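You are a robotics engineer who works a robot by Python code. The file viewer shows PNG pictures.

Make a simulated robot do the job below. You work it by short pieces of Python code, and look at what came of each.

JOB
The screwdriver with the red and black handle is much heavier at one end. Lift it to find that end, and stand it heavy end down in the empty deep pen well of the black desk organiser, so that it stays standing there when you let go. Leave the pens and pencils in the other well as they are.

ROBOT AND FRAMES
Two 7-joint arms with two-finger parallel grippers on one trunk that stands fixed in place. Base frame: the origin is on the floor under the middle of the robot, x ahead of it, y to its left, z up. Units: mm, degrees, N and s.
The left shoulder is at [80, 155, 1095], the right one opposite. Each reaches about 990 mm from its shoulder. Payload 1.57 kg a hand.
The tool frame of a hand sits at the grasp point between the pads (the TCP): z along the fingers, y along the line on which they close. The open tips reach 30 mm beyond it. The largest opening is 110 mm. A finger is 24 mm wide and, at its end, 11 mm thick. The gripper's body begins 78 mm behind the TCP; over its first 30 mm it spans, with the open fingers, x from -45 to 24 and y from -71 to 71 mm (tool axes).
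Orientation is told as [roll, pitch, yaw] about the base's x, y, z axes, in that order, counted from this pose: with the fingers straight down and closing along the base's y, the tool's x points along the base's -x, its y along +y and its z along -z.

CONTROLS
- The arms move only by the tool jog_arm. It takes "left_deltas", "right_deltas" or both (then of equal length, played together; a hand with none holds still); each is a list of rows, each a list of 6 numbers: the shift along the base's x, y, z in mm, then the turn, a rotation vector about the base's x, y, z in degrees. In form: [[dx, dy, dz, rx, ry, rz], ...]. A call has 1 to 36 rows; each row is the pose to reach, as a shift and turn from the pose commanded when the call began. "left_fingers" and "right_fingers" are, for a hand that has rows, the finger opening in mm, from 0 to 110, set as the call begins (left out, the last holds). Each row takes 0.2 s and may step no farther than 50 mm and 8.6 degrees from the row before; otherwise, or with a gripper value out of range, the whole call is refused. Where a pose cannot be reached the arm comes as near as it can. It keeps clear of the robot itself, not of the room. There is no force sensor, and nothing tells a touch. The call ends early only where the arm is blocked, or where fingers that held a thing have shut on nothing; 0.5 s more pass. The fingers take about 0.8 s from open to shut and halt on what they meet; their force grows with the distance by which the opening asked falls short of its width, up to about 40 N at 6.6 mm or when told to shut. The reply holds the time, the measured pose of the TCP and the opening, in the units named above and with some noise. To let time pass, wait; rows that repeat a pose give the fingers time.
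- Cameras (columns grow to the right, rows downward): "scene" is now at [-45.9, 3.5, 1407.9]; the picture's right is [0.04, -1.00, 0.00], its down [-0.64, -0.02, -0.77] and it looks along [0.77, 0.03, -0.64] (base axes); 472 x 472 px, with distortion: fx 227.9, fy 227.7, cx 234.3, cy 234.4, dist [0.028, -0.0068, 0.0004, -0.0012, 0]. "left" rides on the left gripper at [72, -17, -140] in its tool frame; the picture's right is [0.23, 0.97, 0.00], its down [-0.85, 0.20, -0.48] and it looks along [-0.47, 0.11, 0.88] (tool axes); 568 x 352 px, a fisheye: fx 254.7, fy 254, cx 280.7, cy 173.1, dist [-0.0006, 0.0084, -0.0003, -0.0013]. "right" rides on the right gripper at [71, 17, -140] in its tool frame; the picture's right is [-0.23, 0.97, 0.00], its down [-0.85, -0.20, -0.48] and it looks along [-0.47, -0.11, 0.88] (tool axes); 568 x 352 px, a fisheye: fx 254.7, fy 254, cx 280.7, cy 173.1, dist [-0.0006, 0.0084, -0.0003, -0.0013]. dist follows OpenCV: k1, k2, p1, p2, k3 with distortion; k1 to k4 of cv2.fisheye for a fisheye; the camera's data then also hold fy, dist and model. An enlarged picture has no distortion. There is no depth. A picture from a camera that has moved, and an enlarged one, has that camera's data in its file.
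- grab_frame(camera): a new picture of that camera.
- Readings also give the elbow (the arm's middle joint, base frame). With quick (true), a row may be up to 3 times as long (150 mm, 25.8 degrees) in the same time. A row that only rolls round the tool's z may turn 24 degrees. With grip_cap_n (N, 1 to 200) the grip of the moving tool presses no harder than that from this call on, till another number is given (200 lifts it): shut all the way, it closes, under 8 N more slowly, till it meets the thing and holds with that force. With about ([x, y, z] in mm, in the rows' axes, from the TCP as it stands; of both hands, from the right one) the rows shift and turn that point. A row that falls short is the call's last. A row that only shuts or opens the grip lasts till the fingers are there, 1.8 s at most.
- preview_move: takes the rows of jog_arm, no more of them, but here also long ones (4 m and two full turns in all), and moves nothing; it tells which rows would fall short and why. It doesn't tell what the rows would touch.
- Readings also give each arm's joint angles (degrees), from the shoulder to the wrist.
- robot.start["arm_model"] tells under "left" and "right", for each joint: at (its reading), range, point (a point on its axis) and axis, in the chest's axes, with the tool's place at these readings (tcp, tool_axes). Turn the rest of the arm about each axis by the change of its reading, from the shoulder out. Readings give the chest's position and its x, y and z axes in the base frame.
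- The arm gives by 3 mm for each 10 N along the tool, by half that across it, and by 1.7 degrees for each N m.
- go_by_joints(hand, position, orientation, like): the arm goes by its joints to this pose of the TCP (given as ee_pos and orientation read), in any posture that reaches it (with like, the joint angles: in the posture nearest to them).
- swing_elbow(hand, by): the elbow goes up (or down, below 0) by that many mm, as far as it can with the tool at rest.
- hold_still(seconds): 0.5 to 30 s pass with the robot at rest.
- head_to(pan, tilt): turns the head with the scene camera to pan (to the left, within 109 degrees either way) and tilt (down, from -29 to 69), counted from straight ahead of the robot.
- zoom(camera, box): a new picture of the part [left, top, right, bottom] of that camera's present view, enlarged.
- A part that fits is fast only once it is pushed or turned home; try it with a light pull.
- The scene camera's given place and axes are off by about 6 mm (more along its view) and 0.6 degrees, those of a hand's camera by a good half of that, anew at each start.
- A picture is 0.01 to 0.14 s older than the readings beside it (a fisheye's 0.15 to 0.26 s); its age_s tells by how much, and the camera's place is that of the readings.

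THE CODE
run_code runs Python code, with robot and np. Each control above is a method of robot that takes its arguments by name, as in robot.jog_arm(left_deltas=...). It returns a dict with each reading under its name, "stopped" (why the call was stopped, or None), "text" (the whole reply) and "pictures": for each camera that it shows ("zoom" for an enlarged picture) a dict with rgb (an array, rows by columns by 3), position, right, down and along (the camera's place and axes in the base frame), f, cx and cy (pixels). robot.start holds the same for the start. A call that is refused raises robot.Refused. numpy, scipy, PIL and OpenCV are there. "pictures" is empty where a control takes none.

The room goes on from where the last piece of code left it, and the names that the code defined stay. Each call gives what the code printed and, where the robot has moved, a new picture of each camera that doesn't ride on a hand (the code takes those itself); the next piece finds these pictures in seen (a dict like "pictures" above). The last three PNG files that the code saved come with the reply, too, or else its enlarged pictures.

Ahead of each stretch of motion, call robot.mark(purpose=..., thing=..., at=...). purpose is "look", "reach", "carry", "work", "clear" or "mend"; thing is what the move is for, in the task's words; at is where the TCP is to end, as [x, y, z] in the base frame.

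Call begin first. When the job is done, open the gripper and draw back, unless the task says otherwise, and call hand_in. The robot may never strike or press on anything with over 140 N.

Request:
begin()

```text
The code runs in /workdir/runs/start0.
clock: 0.0
left_ee_pos: [589.8, 308.5, 1033.8]
left_orientation: [0.0, 0.1, 0.0]
left_grip_width: 110.0
left_joint angles: [13.0, 24.4, -0.7, 94.5, -10.0, 59.1, -8.7]
left_elbow: [273.5, 258.0, 1425.9]
right_ee_pos: [520.0, -245.9, 993.1]
right_orientation: [-0.1, 0.1, 0.0]
right_grip_width: 110.0
right_joint angles: [7.6, 17.9, -1.4, 114.3, -11.9, 46.8, -0.8]
right_elbow: [237.0, -234.3, 1447.9]
chest position: [83.4, -0.2, 1094.5]
chest axes: [[1.0, 0.0, -0.0032], [0.0, 1.0, -0.0001], [0.0032, 0.0001, 1.0]]
head pan, tilt: [2.1, 39.8]
at 0 s; pictures: scene
```

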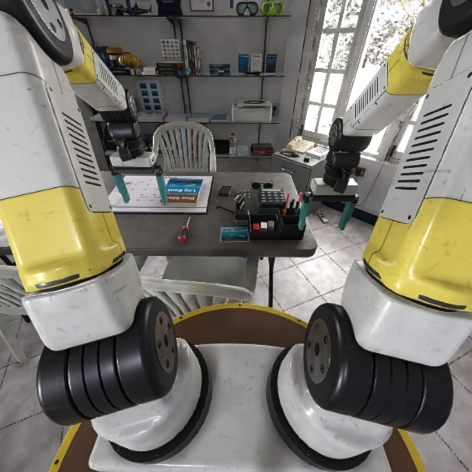

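```python
import cv2
from PIL import Image
print(robot.start.keys())
print(robot.start['text'])
def save(p,name,scale=1):
    im=p['rgb']
    if scale!=1: im=cv2.resize(im,None,fx=scale,fy=scale,interpolation=cv2.INTER_CUBIC)
    Image.fromarray(im).save(name)
z1=robot.zoom(camera='scene',box=[150,150,330,270])['pictures']['zoom']
z2=robot.zoom(camera='scene',box=[230,175,312,250])['pictures']['zoom']
z3=robot.zoom(camera='scene',box=[155,200,215,260])['pictures']['zoom']
for z in (z1,z2,z3): print({k:(v if k!='rgb' else v.shape) for k,v in z.items()})
print(robot.start['arm_model'])
```

```text
dict_keys(['stopped', 'text', 'clock', 'left_ee_pos', 'left_orientation', 'left_grip_width', 'left_joint angles', 'left_elbow', 'right_ee_pos', 'right_orientation', 'right_grip_width', 'right_joint angles', 'right_elbow', 'chest position', 'chest axes', 'head pan, tilt', 'pictures', 'arm_model'])
clock: 0.0
left_ee_pos: [589.8, 308.5, 1033.8]
left_orientation: [0.0, 0.1, 0.0]
left_grip_width: 110.0
left_joint angles: [13.0, 24.4, -0.7, 94.5, -10.0, 59.1, -8.7]
left_elbow: [273.5, 258.0, 1425.9]
right_ee_pos: [520.0, -245.9, 993.1]
right_orientation: [-0.1, 0.1, 0.0]
right_grip_width: 110.0
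right_joint angles: [7.6, 17.9, -1.4, 114.3, -11.9, 46.8, -0.8]
right_elbow: [237.0, -234.3, 1447.9]
chest position: [83.4, -0.2, 1094.5]
chest axes: [[1.0, 0.0, -0.0032], [0.0, 1.0, -0.0001], [0.0032, 0.0001, 1.0]]
head pan, tilt: [2.1, 39.8]
{'position': array([ -45.9,    3.5, 1407.9]), 'right': array([ 0.0371, -0.9993,  0.    ]), 'down': array([-0.6421, -0.0238, -0.7662]), 'along': array([ 0.7657,  0.0284, -0.6426]), 'f': 600.0, 'cx': 220.7, 'cy': 299.9, 'age_s': 0.05, 'rgb': (472, 472, 3)}
{'position': array([ -45.9,    3.5, 1407.9]), 'right': array([ 0.0371, -0.9993,  0.    ]), 'down': array([-0.6421, -0.0238, -0.7662]), 'along': array([ 0.7657,  0.0284, -0.6426]), 'f': 1315.0, 'cx': 24.5, 'cy': 362.2, 'age_s': 0.05, 'rgb': (472, 472, 3)}
{'position': array([ -45.9,    3.5, 1407.9]), 'right': array([ 0.0371, -0.9993,  0.    ]), 'down': array([-0.6421, -0.0238, -0.7662]), 'along': array([ 0.7657,  0.0284, -0.6426]), 'f': 1793.1, 'cx': 622.4, 'cy': 270.4, 'age_s': 0.05, 'rgb': (472, 472, 3)}
{'left': {'at': [13.04, 24.39, -0.74, 94.54, -9.99, 59.15, -8.72], 'range': [[-129.0, 129.0], [-84.0, 118.0], [-147.0, 147.0], [2.0, 147.0], [-164.0, 164.0], [-115.0, 115.0], [-172.0, 172.0]], 'point': [[-3.0, 131.0, -147.7], [-3.5, 154.9, 0.4], [43.5, 182.7, 104.6], [187.3, 253.5, 330.8], [300.1, 277.6, 306.9], [501.5, 308.4, 186.7], [501.8, 308.4, 116.7]], 'axis': [[-0.0031, 0.1592, 0.9872], [-0.2251, 0.9618, -0.1558], [-0.3995, -0.2369, -0.8856], [-0.2365, 0.96, -0.1501], [-0.8513, -0.1303, 0.5082], [-0.1517, 0.9884, -0.0007], [-0.0054, -0.0001, 1.0]], 'slides': [False, False, False, False, False, False, False], 'tcp': [502.8, 308.4, -56.3], 'tool_axes': [[-1.0, -0.0001, -0.0054], [-0.0001, 1.0, 0.0001], [0.0054, 0.0001, -1.0]]}, 'right': {'at': [7.56, 17.92, -1.36, 114.34, -11.88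, 46.82, -0.77], 'range': [[-129.0, 129.0], [-84.0, 118.0], [-147.0, 147.0], [2.0, 147.0], [-164.0, 164.0], [-115.0, 115.0], [-172.0, 172.0]], 'point': [[-3.0, -131.2, -147.7], [-3.5, -155.1, 0.3], [32.1, -177.7, 110.2], [151.2, -234.1, 354.1], [258.3, -243.5, 306.0], [431.6, -245.9, 145.1], [432.0, -245.9, 75.1]], 'axis': [[0.0031, 0.1594, -0.9872], [0.1311, 0.9786, 0.1585], [0.3021, -0.1917, 0.9338], [0.1535, 0.9766, 0.1508], [0.7327, -0.0101, -0.6805], [0.0137, 0.9999, 0.0], [0.0053, -0.0001, -1.0]], 'slides': [False, False, False, False, False, False, False], 'tcp': [432.9, -245.9, -97.9], 'tool_axes': [[-1.0, 0.0003, -0.0053], [0.0003, 1.0, -0.0001], [0.0053, -0.0001, -1.0]]}}
at 0 s; pictures: 002_zoom.png, 003_zoom.png, 004_zoom.png
```

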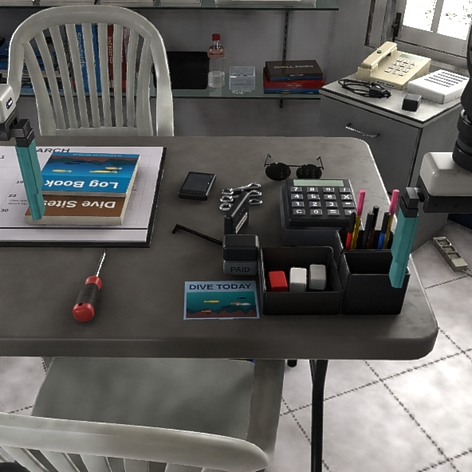

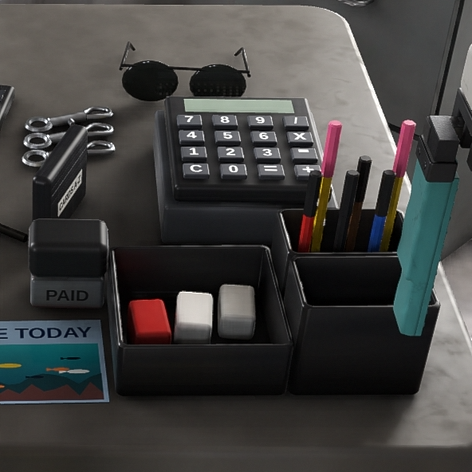

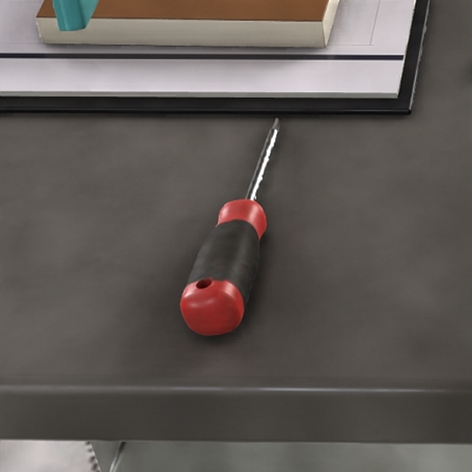

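```python
L0=robot.grab_frame(camera='left')['pictures']['left']
R0=robot.grab_frame(camera='right')['pictures']['right']
S0=robot.grab_frame(camera='scene')['pictures']['scene']
for z in (L0,R0,S0): print({k:(v if k!='rgb' else v.shape) for k,v in z.items()})
save(L0,'L0.png',2);save(R0,'R0.png',2);save(S0,'S0.png',2)
```

```text
{'position': array([ 516.3,  292.2, 1174.7]), 'right': array([-0.2281,  0.9736,  0.0013]), 'down': array([0.8557, 0.1999, 0.4772]), 'along': array([ 0.4643,  0.1099, -0.8788]), 'f': 254.7, 'cx': 280.7, 'cy': 173.1, 'fy': 254.0, 'dist': array([-0.0006,  0.0084, -0.0003, -0.0013]), 'model': 'fisheye', 'age_s': 0.208, 'rgb': (352, 568, 3)}
{'position': array([ 448.9, -229.5, 1132.8]), 'right': array([ 2.269e-01,  9.739e-01, -8.000e-04]), 'down': array([ 0.856 , -0.1991,  0.4771]), 'along': array([ 0.4646, -0.109 , -0.8788]), 'f': 254.7, 'cx': 280.7, 'cy': 173.1, 'fy': 254.0, 'dist': array([-0.0006,  0.0084, -0.0003, -0.0013]), 'model': 'fisheye', 'age_s': 0.194, 'rgb': (352, 568, 3)}
{'position': array([ -45.9,    3.5, 1407.9]), 'right': array([ 0.0371, -0.9993,  0.    ]), 'down': array([-0.6421, -0.0238, -0.7662]), 'along': array([ 0.7657,  0.0284, -0.6426]), 'f': 227.9, 'cx': 234.3, 'cy': 234.4, 'fy': 227.7, 'dist': array([ 0.028 , -0.0068,  0.0004, -0.0012,  0.    ]), 'model': 'radial', 'age_s': 0.05, 'rgb': (472, 472, 3)}
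at 0 s; pictures: L0.png, R0.png, S0.png
```

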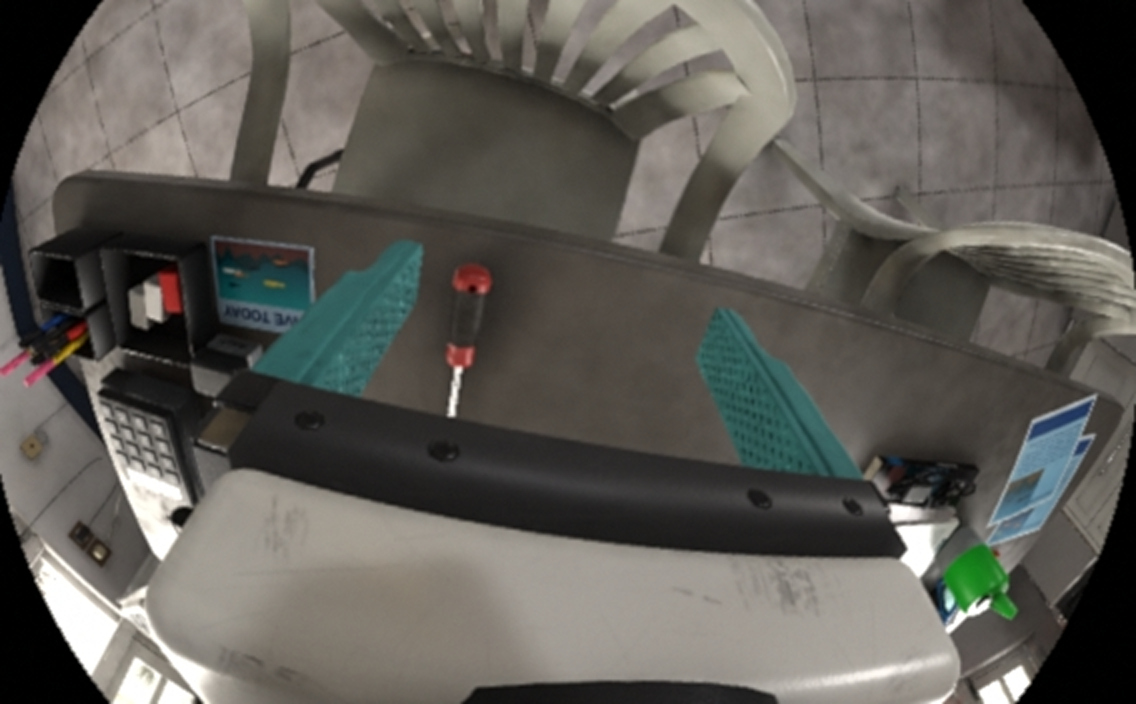

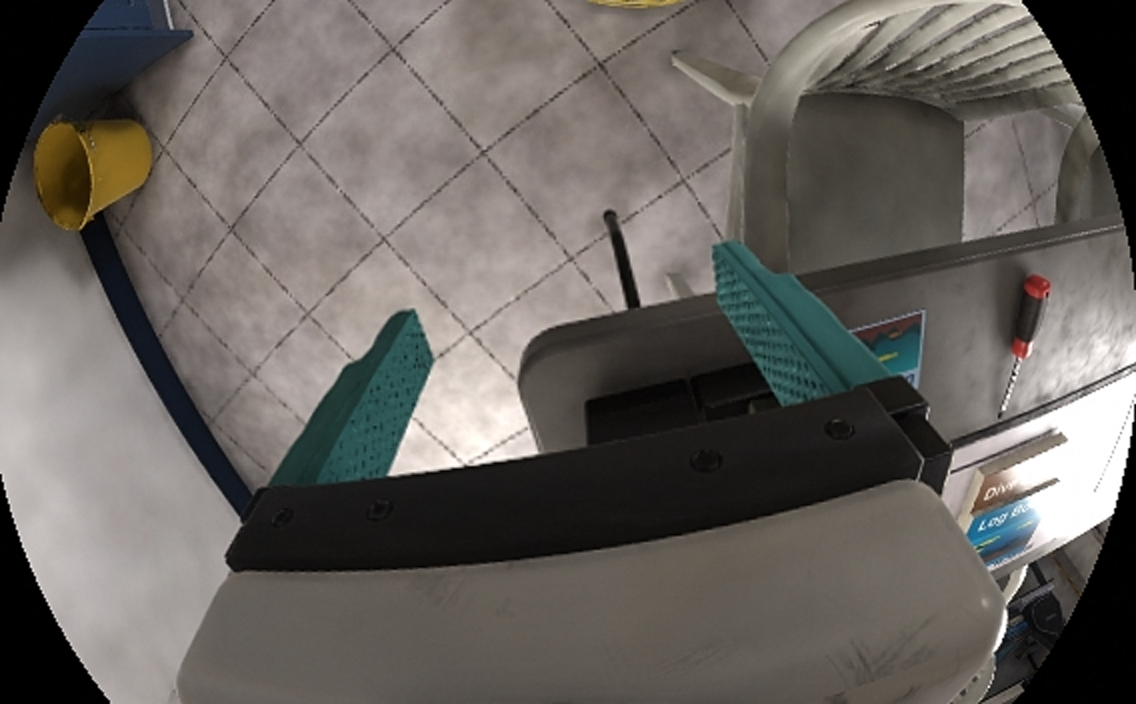

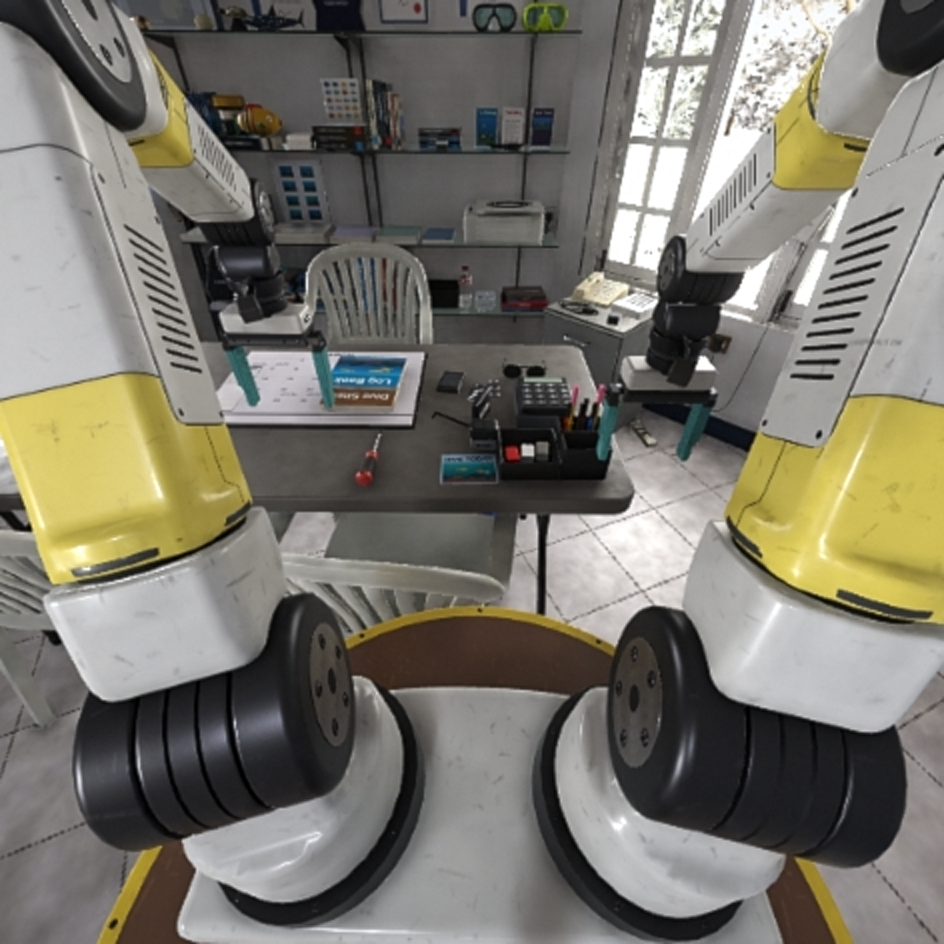

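```python
def ray(p,u,v):
    fx=p['f']; fy=p.get('fy',fx)
    K=np.array([[fx,0,p['cx']],[0,fy,p['cy']],[0,0,1.]])
    pt=np.array([[[u,v]]],float)
    m=p.get('model')
    if m=='fisheye': x,y=cv2.fisheye.undistortPoints(pt,K,np.array(p['dist'],float)).ravel()
    elif m=='radial': x,y=cv2.undistortPoints(pt,K,np.array(p['dist'],float)).ravel()
    else: x,y=(u-p['cx'])/fx,(v-p['cy'])/fy
    d=x*np.array(p['right'])+y*np.array(p['down'])+np.array(p['along'])
    return np.array(p['position'],float),d/np.linalg.norm(d)
def proj(p,P):
    d=np.array(P,float)-p['position']
    c=np.array([d@p['right'],d@p['down'],d@p['along']])
    fx=p['f']; fy=p.get('fy',fx)
    K=np.array([[fx,0,p['cx']],[0,fy,p['cy']],[0,0,1.]])
    m=p.get('model')
    if m=='fisheye': return cv2.fisheye.projectPoints(c.reshape(1,1,3),np.zeros(3),np.zeros(3),K,np.array(p['dist'],float))[0].ravel()
    if m=='radial': return cv2.projectPoints(c.reshape(1,1,3),np.zeros(3),np.zeros(3),K,np.array(p['dist'],float))[0].ravel()
    return np.array([fx*c[0]/c[2]+p['cx'],fy*c[1]/c[2]+p['cy']])
def tri(*obs):
    A=np.zeros((3,3));b=np.zeros(3);rs=[ray(*o) for o in obs]
    for o,d in rs:
        M=np.eye(3)-np.outer(d,d);A+=M;b+=M@o
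    P=np.linalg.solve(A,b)
    return P.round(1),[round(float(np.linalg.norm(np.cross(P-o,d))),1) for o,d in rs]
def onz(p,u,v,z):
    o,d=ray(p,u,v);return (o+d*(z-o[2])/d[2]).round(1)
zl1=robot.zoom(camera='left',box=[185,120,285,220])['pictures']['zoom']
zl2=robot.zoom(camera='left',box=[0,100,170,220])['pictures']['zoom']
zr1=robot.zoom(camera='right',box=[430,120,540,230])['pictures']['zoom']
for z in (zl1,zl2,zr1): print({k:(v if k!='rgb' else v.shape) for k,v in z.items()})
save(zl1,'a.png',2);save(zl2,'b.png',2);save(zr1,'c.png',2)
```

```text
{'position': array([ 516.3,  292.2, 1174.7]), 'right': array([-0.2281,  0.9736,  0.0013]), 'down': array([0.8557, 0.1999, 0.4772]), 'along': array([ 0.4643,  0.1099, -0.8788]), 'f': 1354.7, 'cx': 543.5, 'cy': 302.0, 'age_s': 0.208, 'rgb': (568, 568, 3)}
{'position': array([ 516.3,  292.2, 1174.7]), 'right': array([-0.2281,  0.9736,  0.0013]), 'down': array([0.8557, 0.1999, 0.4772]), 'along': array([ 0.4643,  0.1099, -0.8788]), 'f': 229.4, 'cx': 491.8, 'cy': 491.8, 'age_s': 0.208, 'rgb': (568, 568, 3)}
{'position': array([ 448.9, -229.5, 1132.8]), 'right': array([ 2.269e-01,  9.739e-01, -8.000e-04]), 'down': array([ 0.856 , -0.1991,  0.4771]), 'along': array([ 0.4646, -0.109 , -0.8788]), 'f': 578.2, 'cx': -383.9, 'cy': 276.5, 'age_s': 0.194, 'rgb': (568, 568, 3)}
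at 0 s; pictures: a.png, b.png, c.png
```

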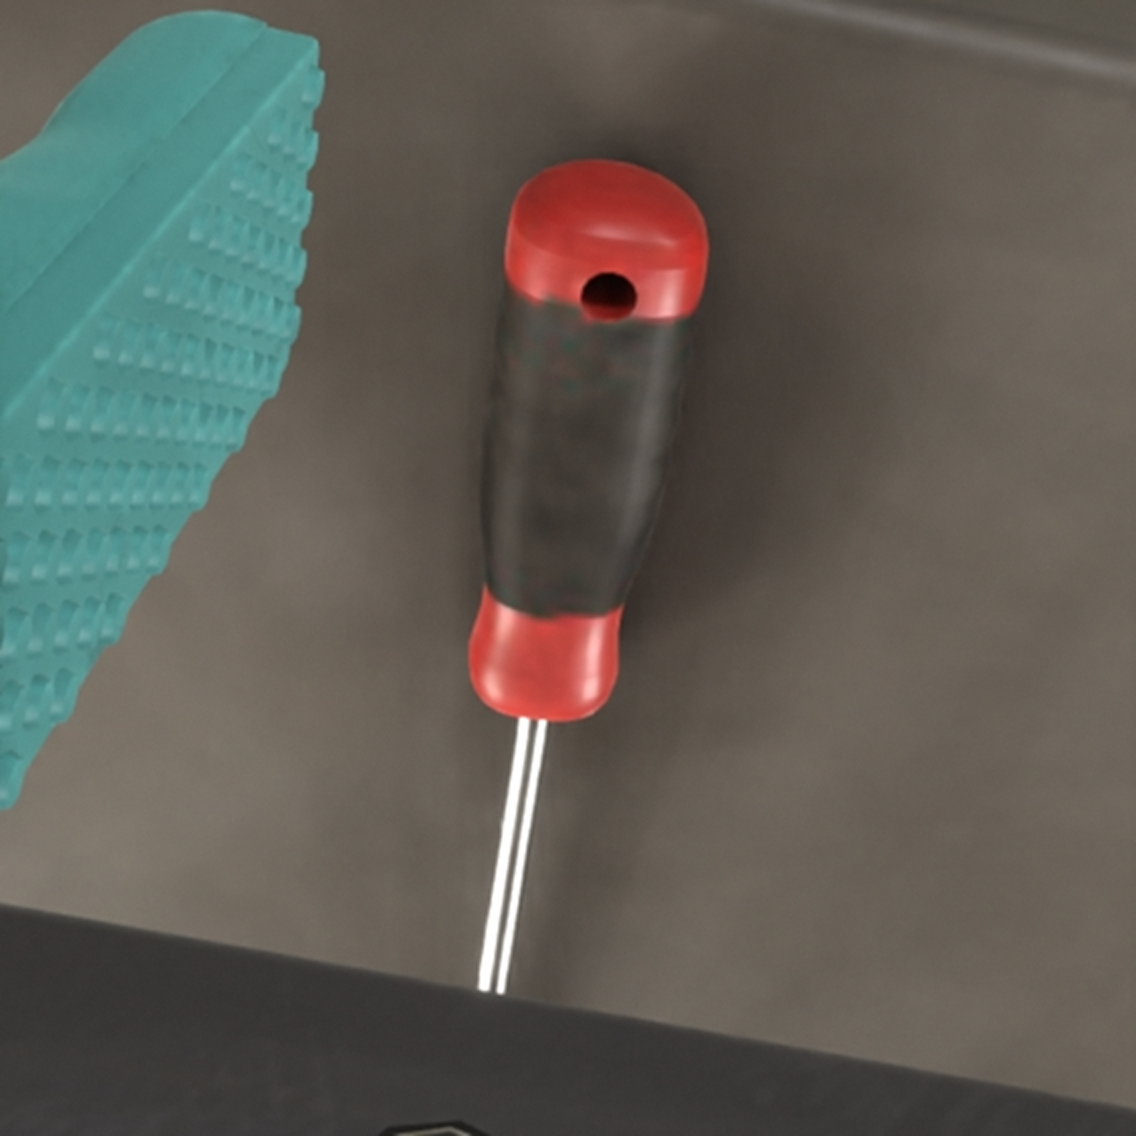

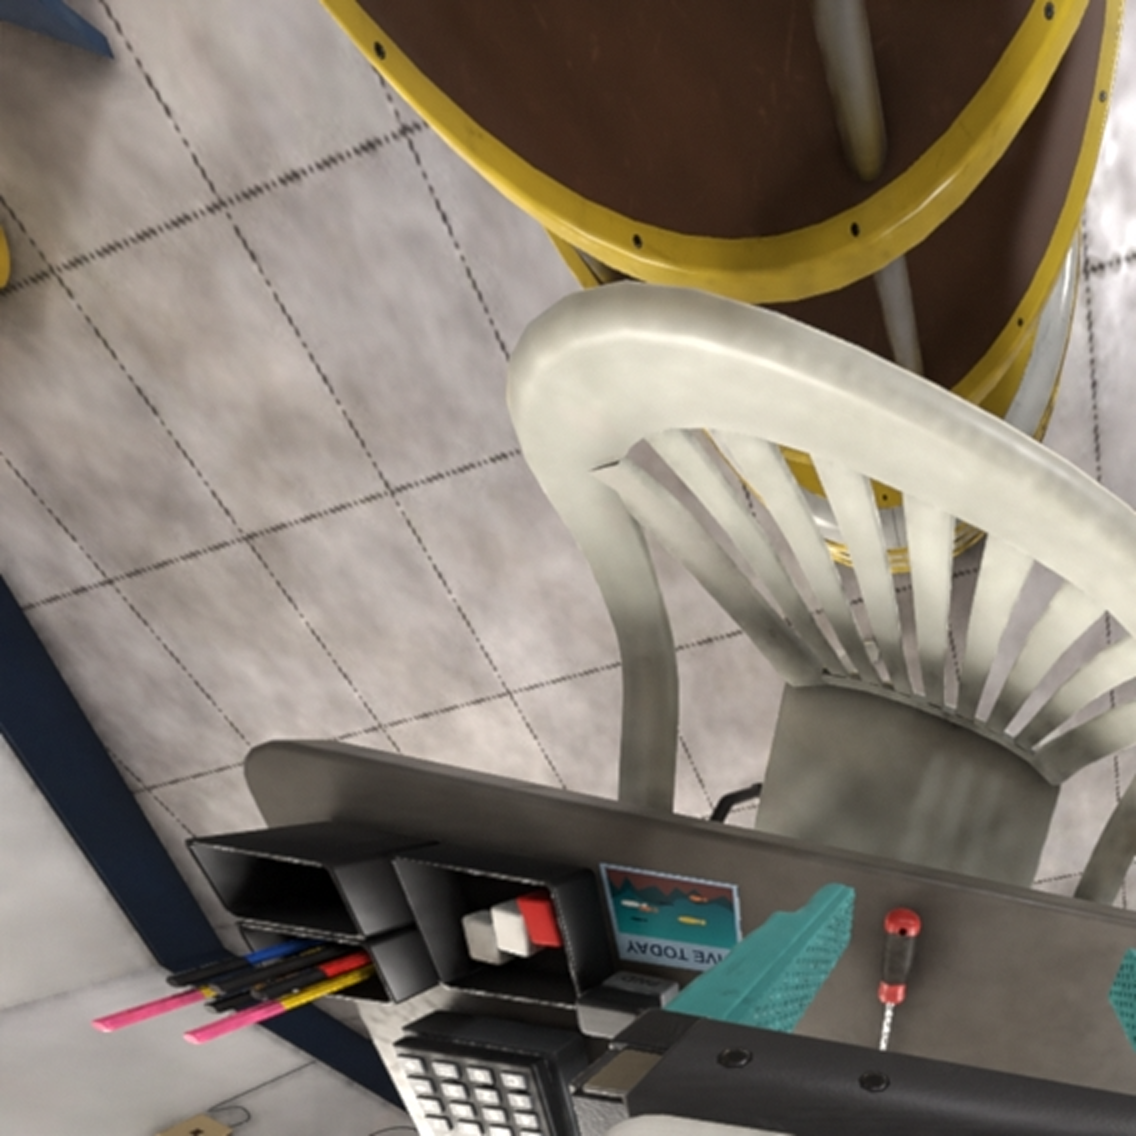

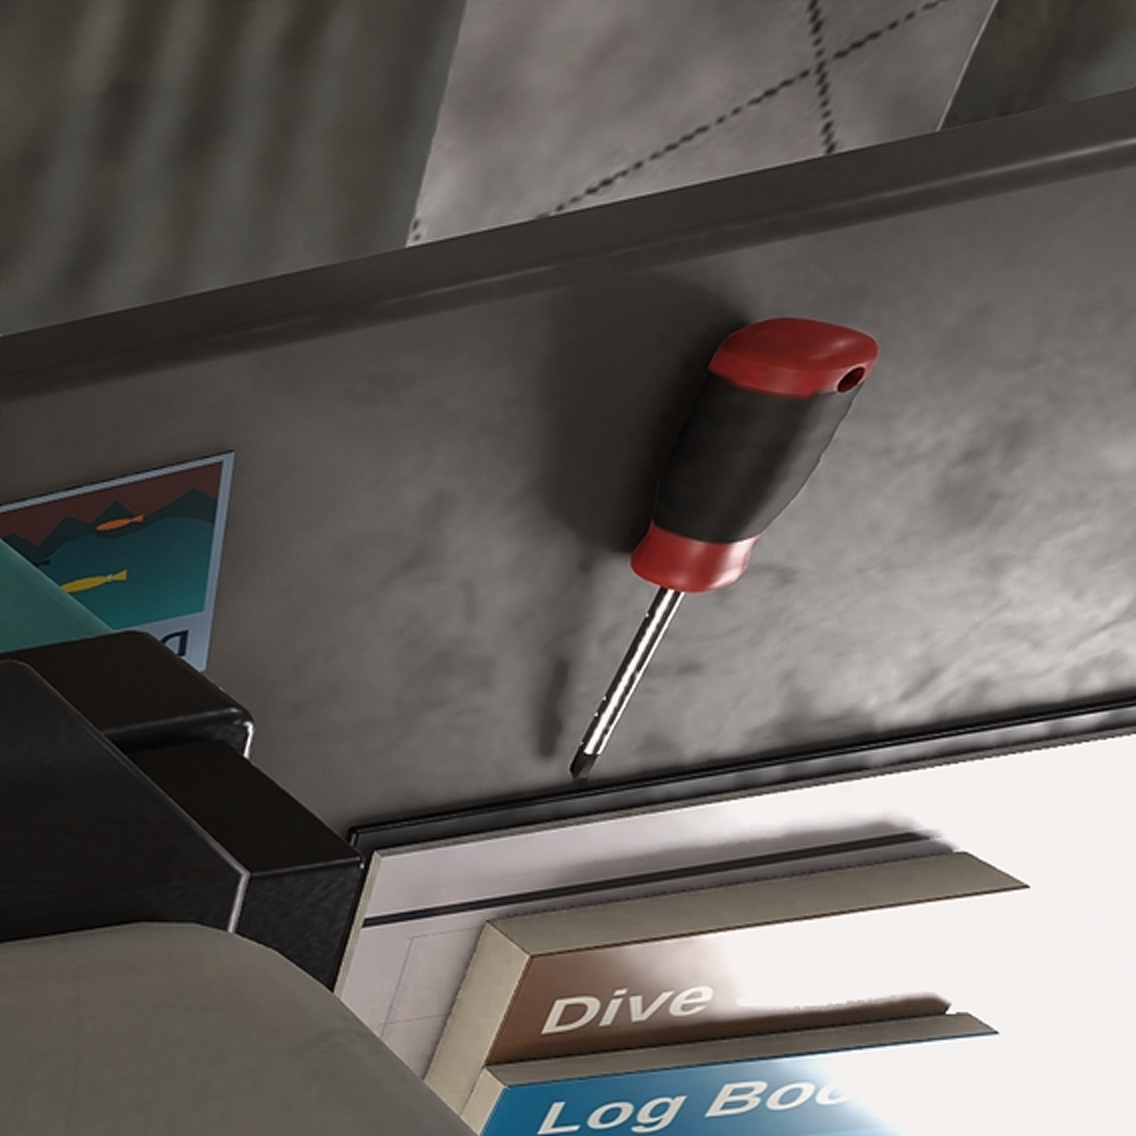

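```python
def h(p,U,V,s=2): return (p,(U+.5)/s-.5,(V+.5)/s-.5)
print('hole',tri(h(zl1,608,296),h(zr1,851,379),(z3,204,283.5)))
print('hole LR',tri(h(zl1,608,296),h(zr1,851,379)))
print('tip',tri(h(zr1,577,778),(z3,277,118)))
print('card near-left',tri(h(zl2,739,884),h(zr1,234,451),(z1,184,320)))
print('card near-left LR',tri(h(zl2,739,884),h(zr1,234,451)))
print('card near-right',tri(h(zl2,600,863),(z2,109,402)))
print('pad corner',tri(h(zr1,351,829),(z3,412,110)))
print('well near-left top',tri(h(zl2,330,865),(z2,303,307)))
print('well near-right top',tri(h(zl2,187,841),(z2,440,305)))
print('well far-left top',tri(h(zl2,362,935),(z2,291,255)))
print('tray near-right top',tri(h(zl2,393,856),(z2,293,345)))
print('tray near-left top',tri(h(zl2,554,884),(z2,118,346)))
print('pink1',tri(h(zl2,187,1038),(z2,334,122)))
print('pink2',tri(h(zl2,96,1026),(z2,409,122)))
zl3=robot.zoom(camera='left',box=[10,110,70,190])['pictures']['zoom']
zr2=robot.zoom(camera='right',box=[280,160,400,240])['pictures']['zoom']
z4=robot.zoom(camera='scene',box=[272,195,322,245])['pictures']['zoom']
def bright(p,g=0.55):
    q=dict(p);q['rgb']=(255*(p['rgb']/255.)**g).astype(np.uint8);return q
save(bright(zl3),'a.png',2);save(bright(zr2),'b.png',2);save(bright(z4),'c.png',2)
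```

```text
hole (array([693.6, 257.3, 771.9]), [2.4, 2.7, 2.9])
hole LR (array([693.6, 255.2, 772.9]), [1.8, 1.8])
tip (array([894.9, 261.4, 740.1]), [0.2, 0.2])
card near-left (array([695.6,  91.2, 739.9]), [2.5, 2.6, 0.9])
card near-left LR (array([695.6,  90.6, 739.8]), [2.5, 2.5])
card near-right (array([700.5, -32.8, 743.8]), [0.3, 0.3])
pad corner (array([907. , 175.4, 738.8]), [0.9, 0.9])
well near-left top (array([ 713.5, -169.1,  827.5]), [1.1, 1.1])
well near-right top (array([ 719.6, -268.3,  826. ]), [2.4, 2.4])
well far-left top (array([ 771. , -166.3,  830.8]), [2.7, 2.7])
tray near-right top (array([ 715.5, -166.7,  789.4]), [2.0, 2.0])
tray near-left top (array([707.8, -37.3, 792.4]), [0.7, 0.7])
pink1 (array([ 815.6, -191.9,  920.2]), [1.9, 1.9])
pink2 (array([ 819.4, -247.6,  919.1]), [1.9, 1.9])
at 0 s; pictures: a.png, b.png, c.png
```

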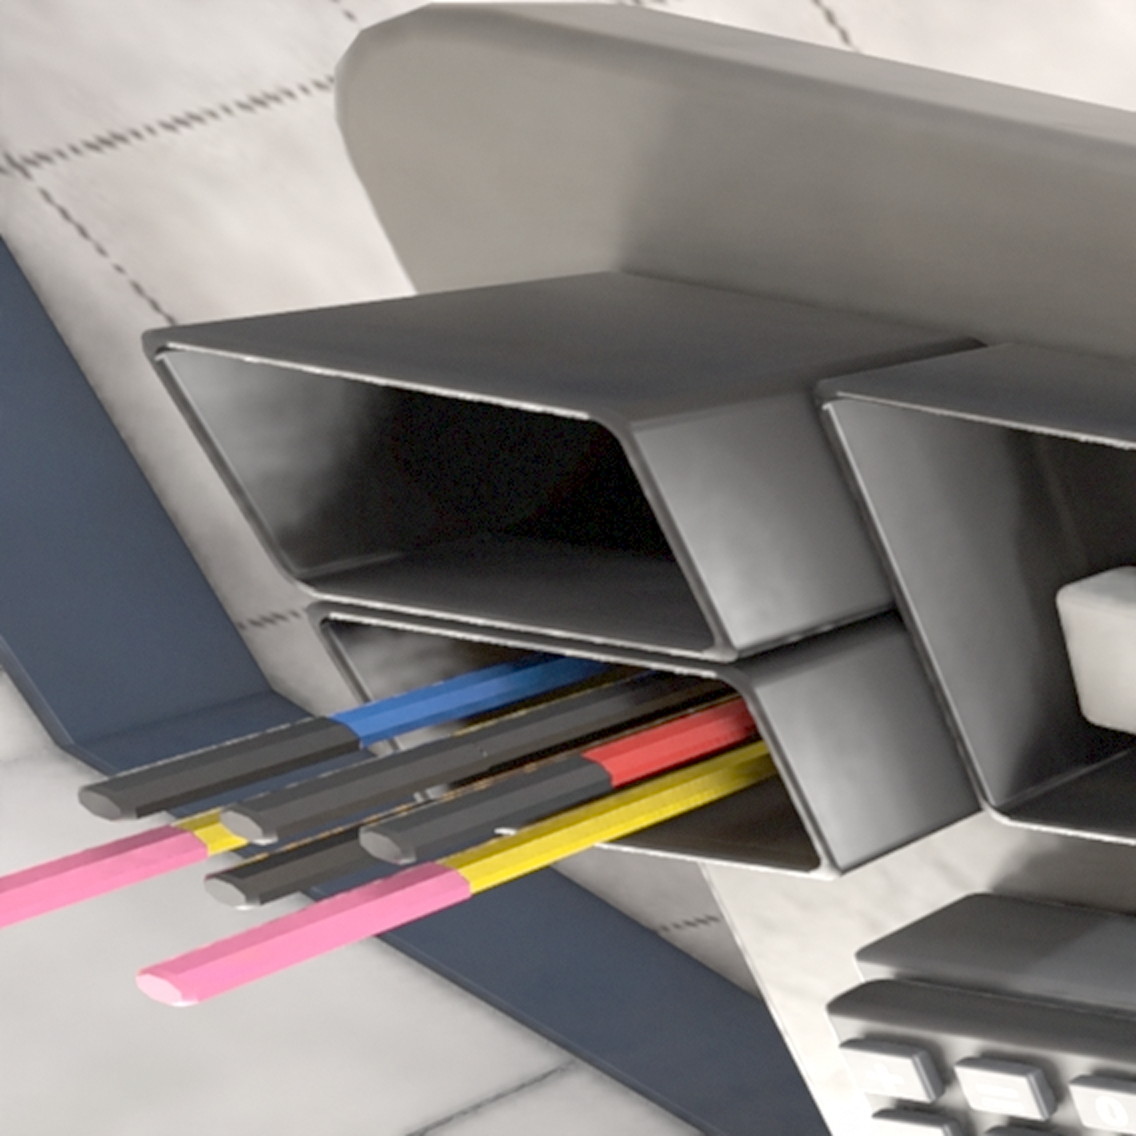

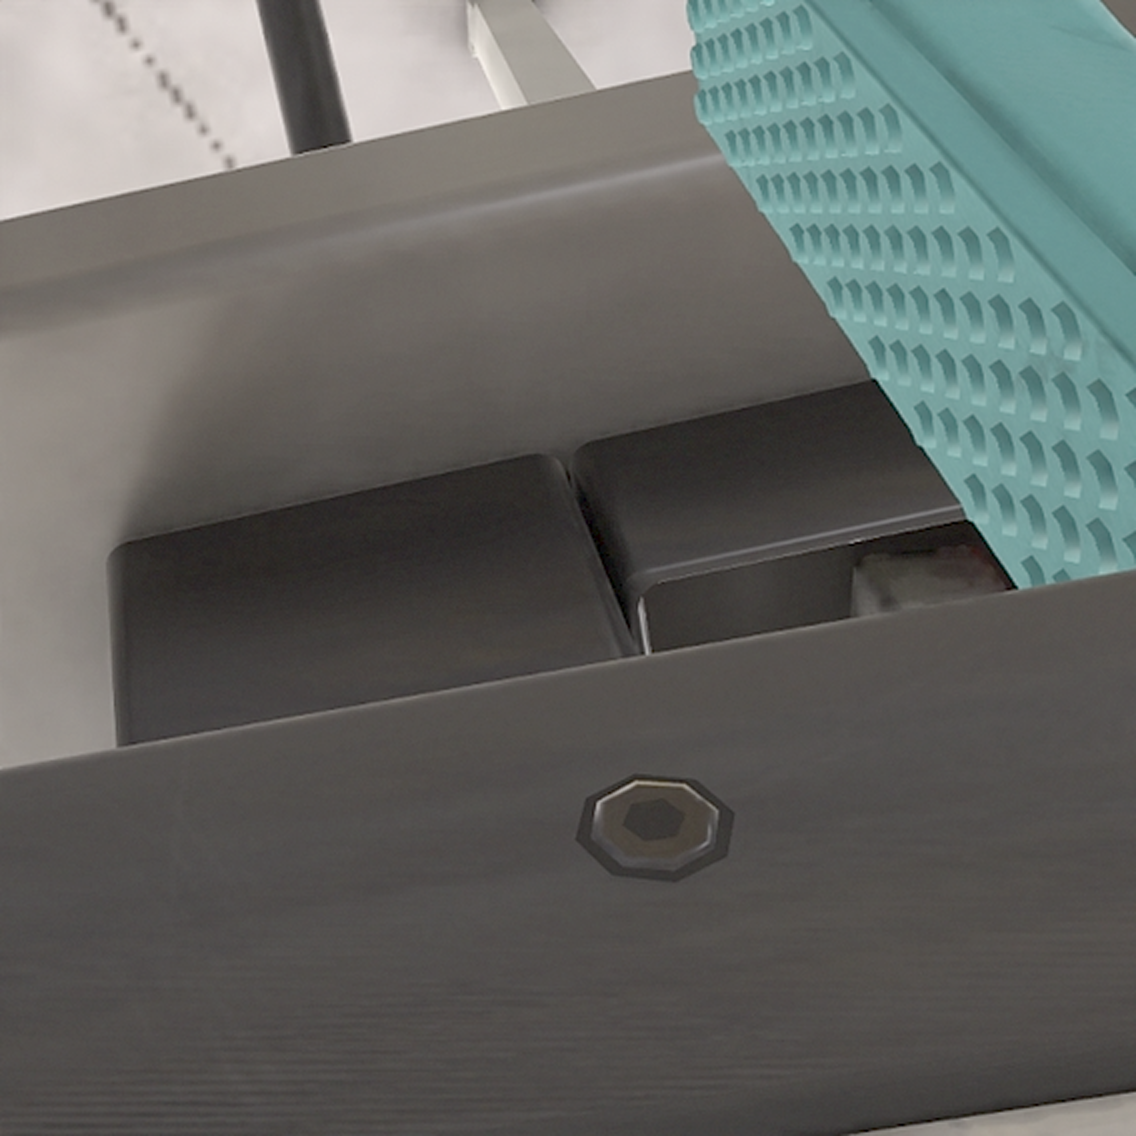

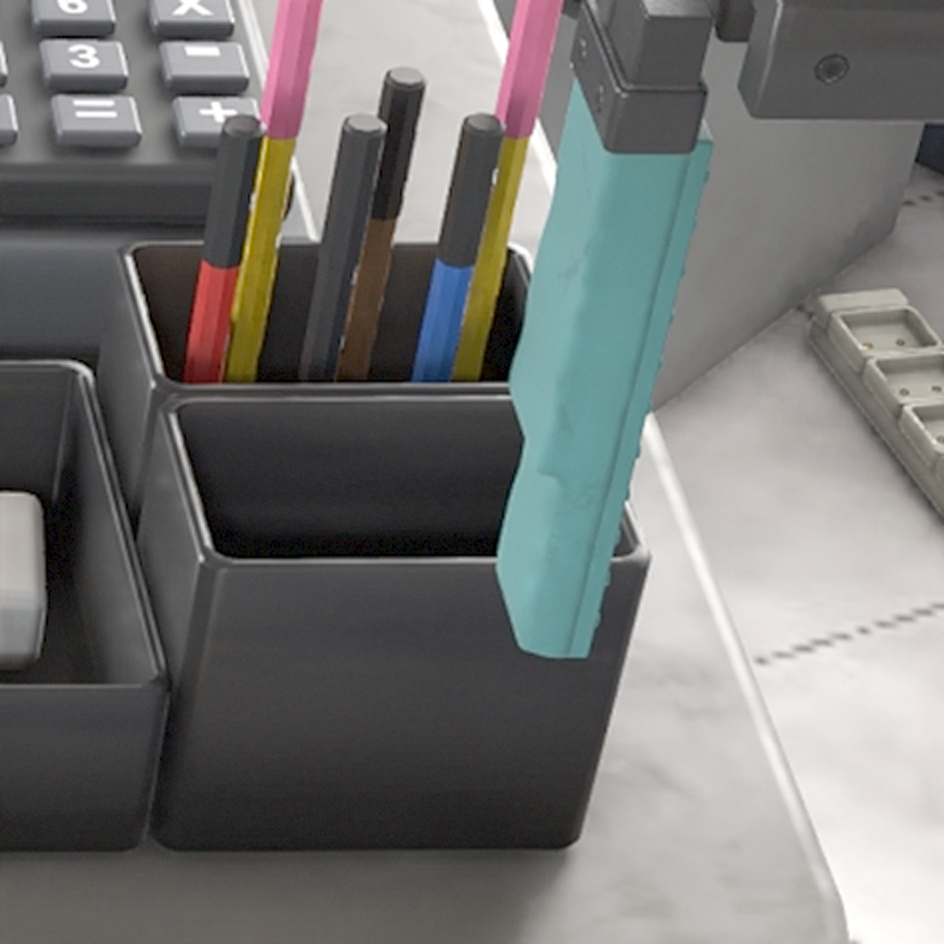

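```python
print('NL top',tri(h(zl3,622,418),h(z4,208,563)))
print('NR top',tri(h(zl3,143,338),h(z4,650,560)))
print('FL top',tri(h(zl3,730,658),h(z4,162,395)))
print('FR top',onz(*h(zl3,298,592),828))
print('well2 FL top',tri(h(zl3,835,878),h(z4,122,243)))
print('NR bottom',tri(h(zl3,615,268),h(z4,580,847),h(zr2,108,548)))
print('NR bottom LR',tri(h(zl3,615,268),h(zr2,108,548)))
print('NL bottom',tri(h(zl3,985,340),h(z4,152,850),h(zr2,562,450)))
print('NL bottom LR',tri(h(zl3,985,340),h(zr2,562,450)))
print('tray NR top',tri(h(zl3,816,389),h(z4,166,686),h(zr2,630,581)))
print('pens',tri(h(zl3,385,845),h(z4,243,126)),tri(h(zl3,246,822),h(z4,363,125)),tri(h(zl3,102,801),h(z4,483,125)),tri(h(zl3,228,889),h(z4,403,78)))
# screwdriver outline
for name,a,b in [('cap',(507,250),(708,258)),('capend',(505,290),(695,312)),('mid',(484,420),(680,440)),('m2',(481,500),(660,520)),('neck',(485,590),(624,608)),('collar',(470,652),(619,668))]:
    A=onz(*h(zl1,*a),756);B=onz(*h(zl1,*b),756);print(name,A,B,(A+B)/2,np.linalg.norm(A-B).round(1))
print('shaft',onz(*h(zl1,533,720),752),onz(*h(zl1,493,990),746))
print('shaft root', tri(h(zl1,533,720),h(zr1,672,590),(z3,252,200)))
print('butt',onz(*h(zl1,607,200),756),onz(*h(zr1,785,340),756),onz(z3,211,315,756))
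z5=robot.zoom(camera='scene',box=[165,208,205,248])['pictures']['zoom'];save(bright(z5,.7),'a.png',2)
zr3=robot.zoom(camera='right',box=[470,130,545,215])['pictures']['zoom'];save(bright(zr3,.7),'b.png',2)
```

```text
NL top (array([ 714.8, -170.7,  826.3]), [1.4, 1.4])
NR top (array([ 719.5, -268.5,  825.9]), [1.7, 1.7])
FL top (array([ 774.3, -167.2,  829. ]), [1.7, 1.7])
FR top [ 777.6 -260.6  828. ]
well2 FL top (array([ 839.1, -165.4,  828.5]), [1.4, 1.4])
NR bottom (array([ 718.4, -269.3,  741. ]), [2.7, 2.7, 0.7])
NR bottom LR (array([ 718.5, -269.9,  738.5]), [1.2, 1.2])
NL bottom (array([ 713.3, -170.4,  744.1]), [0.5, 1.2, 1.0])
NL bottom LR (array([ 713.4, -171.3,  743.5]), [0.3, 0.3])
tray NR top (array([ 715.9, -167.6,  789.7]), [1.0, 1.9, 1.2])
pens (array([ 797.6, -180.8,  887.4]), [1.5, 1.5]) (array([ 798.2, -207.8,  887.5]), [1.9, 1.9]) (array([ 799.1, -234.9,  887.6]), [1.8, 1.8]) (array([ 818.2, -219.9,  888. ]), [1.8, 1.8])
cap [694.7 236.7 756. ] [688.6 269.  756. ] [691.65 252.85 756.  ] 32.9
capend [701.8 237.3 756. ] [698.5 268.5 756. ] [700.15 252.9  756.  ] 31.4
mid [726.1 236.8 756. ] [722.3 269.8 756. ] [724.2 253.3 756. ] 33.2
m2 [741.3 238.2 756. ] [738.1 268.8 756. ] [739.7 253.5 756. ] 30.8
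neck [758.7 241.1 756. ] [756.7 265.3 756. ] [757.7 253.2 756. ] 24.3
collar [771.8 240.  756. ] [769.  266.3 756. ] [770.4  253.15 756.  ] 26.4
shaft [785.8 252.4 752. ] [852.5 252.4 746. ]
shaft root (array([787.3, 252.9, 753.9]), [2.4, 1.7, 2.5])
butt [682.4 251.4 756. ] [686.8 251.3 756. ] [684.4 256.8 756. ]
at 0 s; pictures: a.png, b.png
```

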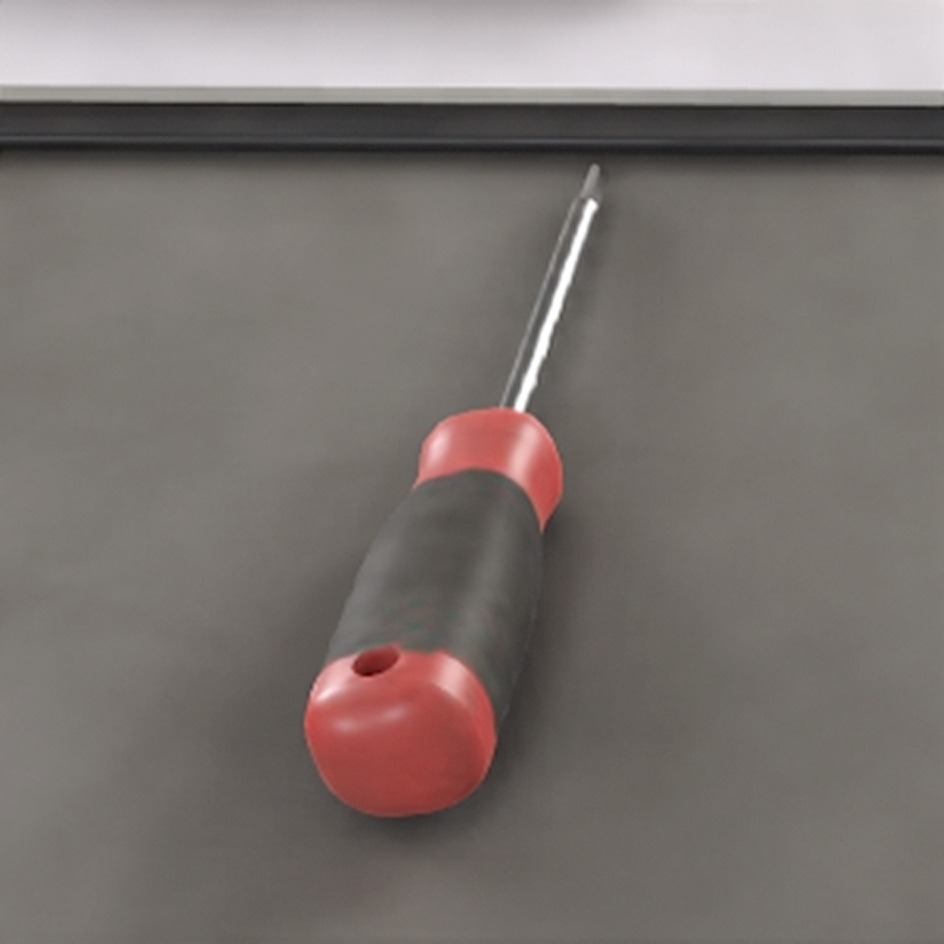

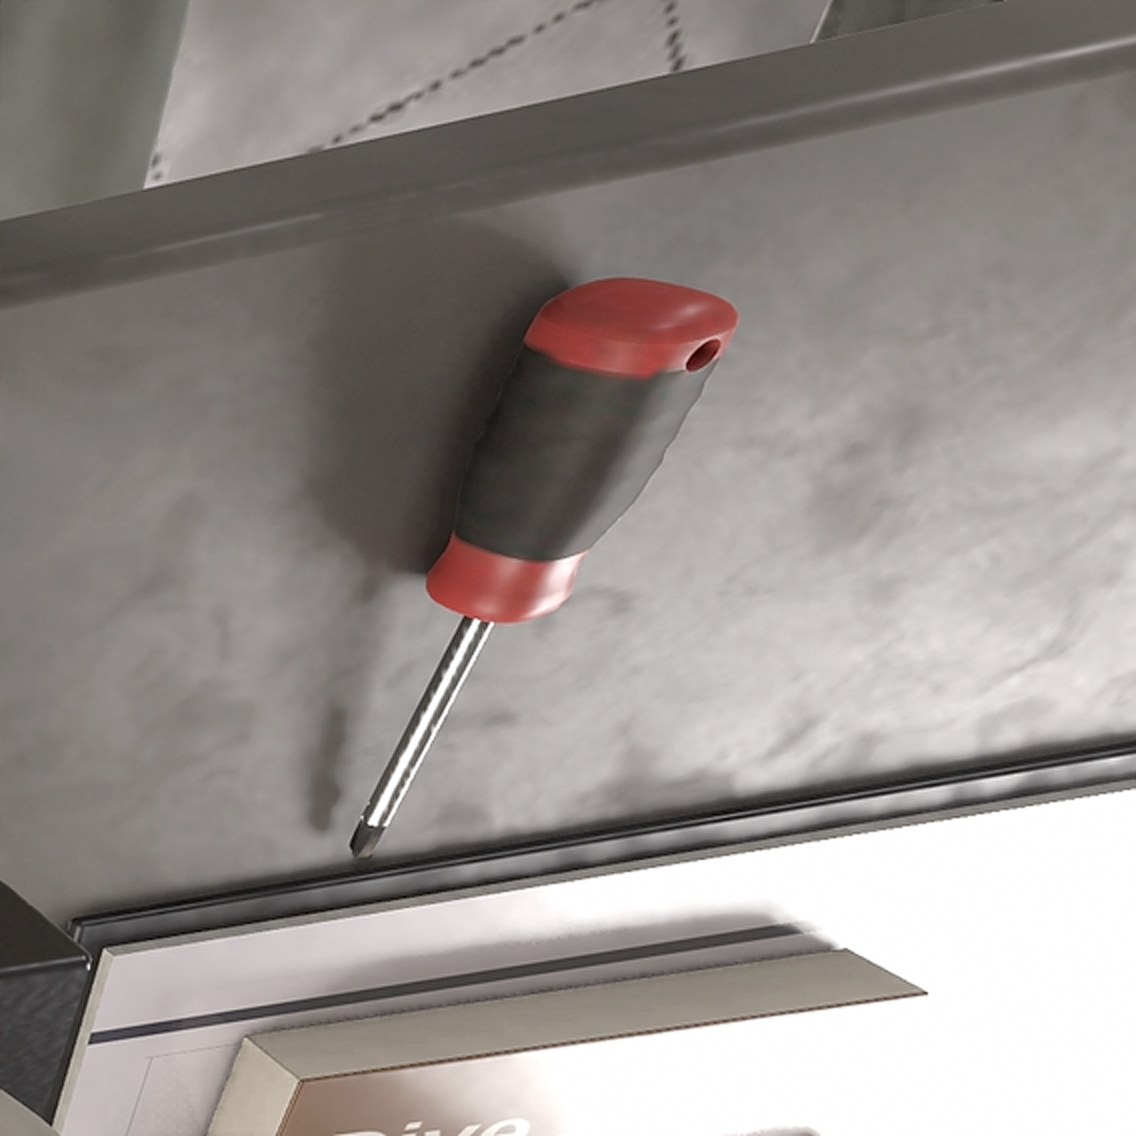

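```python
from scipy.spatial.transform import Rotation as Rot, Slerp
R_0=np.diag([-1.,1,-1])
def Rof(o): return Rot.from_euler('xyz',o,degrees=True)
st=robot.grab_frame(camera='left'); print(st.keys()); 
p0=np.array(robot.start['left_ee_pos'])
def row(P,R,p0,r0): return list(np.array(P)-p0)+list((R*r0.inv()).as_rotvec(degrees=True))
I=Rot.identity()
for yaw in (-35,-50,-65):
    Rp=Rot.from_euler('z',yaw,degrees=True)*Rot.from_euler('y',-82,degrees=True)
    rows=[row([796,253,815],I,p0,I),row([796,253,773],I,p0,I),row([790,245,850],I,p0,I),row([735,-205,965],Rp,p0,I),row([735,-205,858],Rp,p0,I)]
    print(yaw,robot.preview_move(left_deltas=rows)['text'])
for a in (3,6):
    Ra=Rot.from_euler('y',a,degrees=True)
    print(a,robot.preview_move(left_deltas=[row([796,253,815],Ra,p0,I),row([797,253,773],Ra,p0,I)])['text'])
print('edge',onz(z1,200,339,740),onz(z1,20,337,740),onz(*h(zr2,500,205),740))
for z in (750,800,850,900):
    print(z,onz(*h(zl2,630,300),z),onz(*h(zl2,900,390),z),onz(*h(zl2,510,380),z),'|',onz(*h(S0,480,580),z),onz(*h(S0,350,565),z),onz(*h(S0,503,590),z))
z6=robot.zoom(camera='scene',box=[85,105,195,215])['pictures']['zoom'];save(bright(z6,.7),'a.png',2)
z7=robot.zoom(camera='scene',box=[275,115,395,235])['pictures']['zoom'];save(bright(z7,.7),'b.png',2)
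zl4=robot.zoom(camera='left',box=[330,140,440,250])['pictures']['zoom'];save(zl4,'c.png',2)
```

```text
dict_keys(['stopped', 'text', 'taken', 'pictures'])
-35 every row is in reach
-50 every row is in reach
-65 every row is in reach
3 every row is in reach
6 left hand would fall short: row 1, 2 (row 1: the arm is stretched; short by 5.0 mm and 0.0 degrees; no clear posture reaches the last pose from here; it does with the tool turned by [0.0, -15.0, 0.0] degrees about the base axes)
edge [651.   62.6 740. ] [644.9 353.1 740. ] [ 655.4 -176.6  740. ]
750 [346.7  41.4 750. ] [345.5 199.3 750. ] [396.2 -34.2 750. ] | [439.1   2.5 750. ] [463.4 235.7 750. ] [420.1 -37.1 750. ]
800 [366.7  71.  800. ] [365.6 210.2 800. ] [410.3   4.2 800. ] | [402.3   2.5 800. ] [424.7 218.1 800. ] [384.7 -34.  800. ]
850 [386.6 100.5 850. ] [385.7 221.2 850. ] [424.5  42.6 850. ] | [365.4   2.6 850. ] [386.  200.4 850. ] [349.2 -30.9 850. ]
900 [406.6 130.  900. ] [405.8 232.1 900. ] [438.6  81.1 900. ] | [328.5   2.7 900. ] [347.3 182.8 900. ] [313.8 -27.8 900. ]
at 0 s; pictures: scene, a.png, b.png, c.png
```

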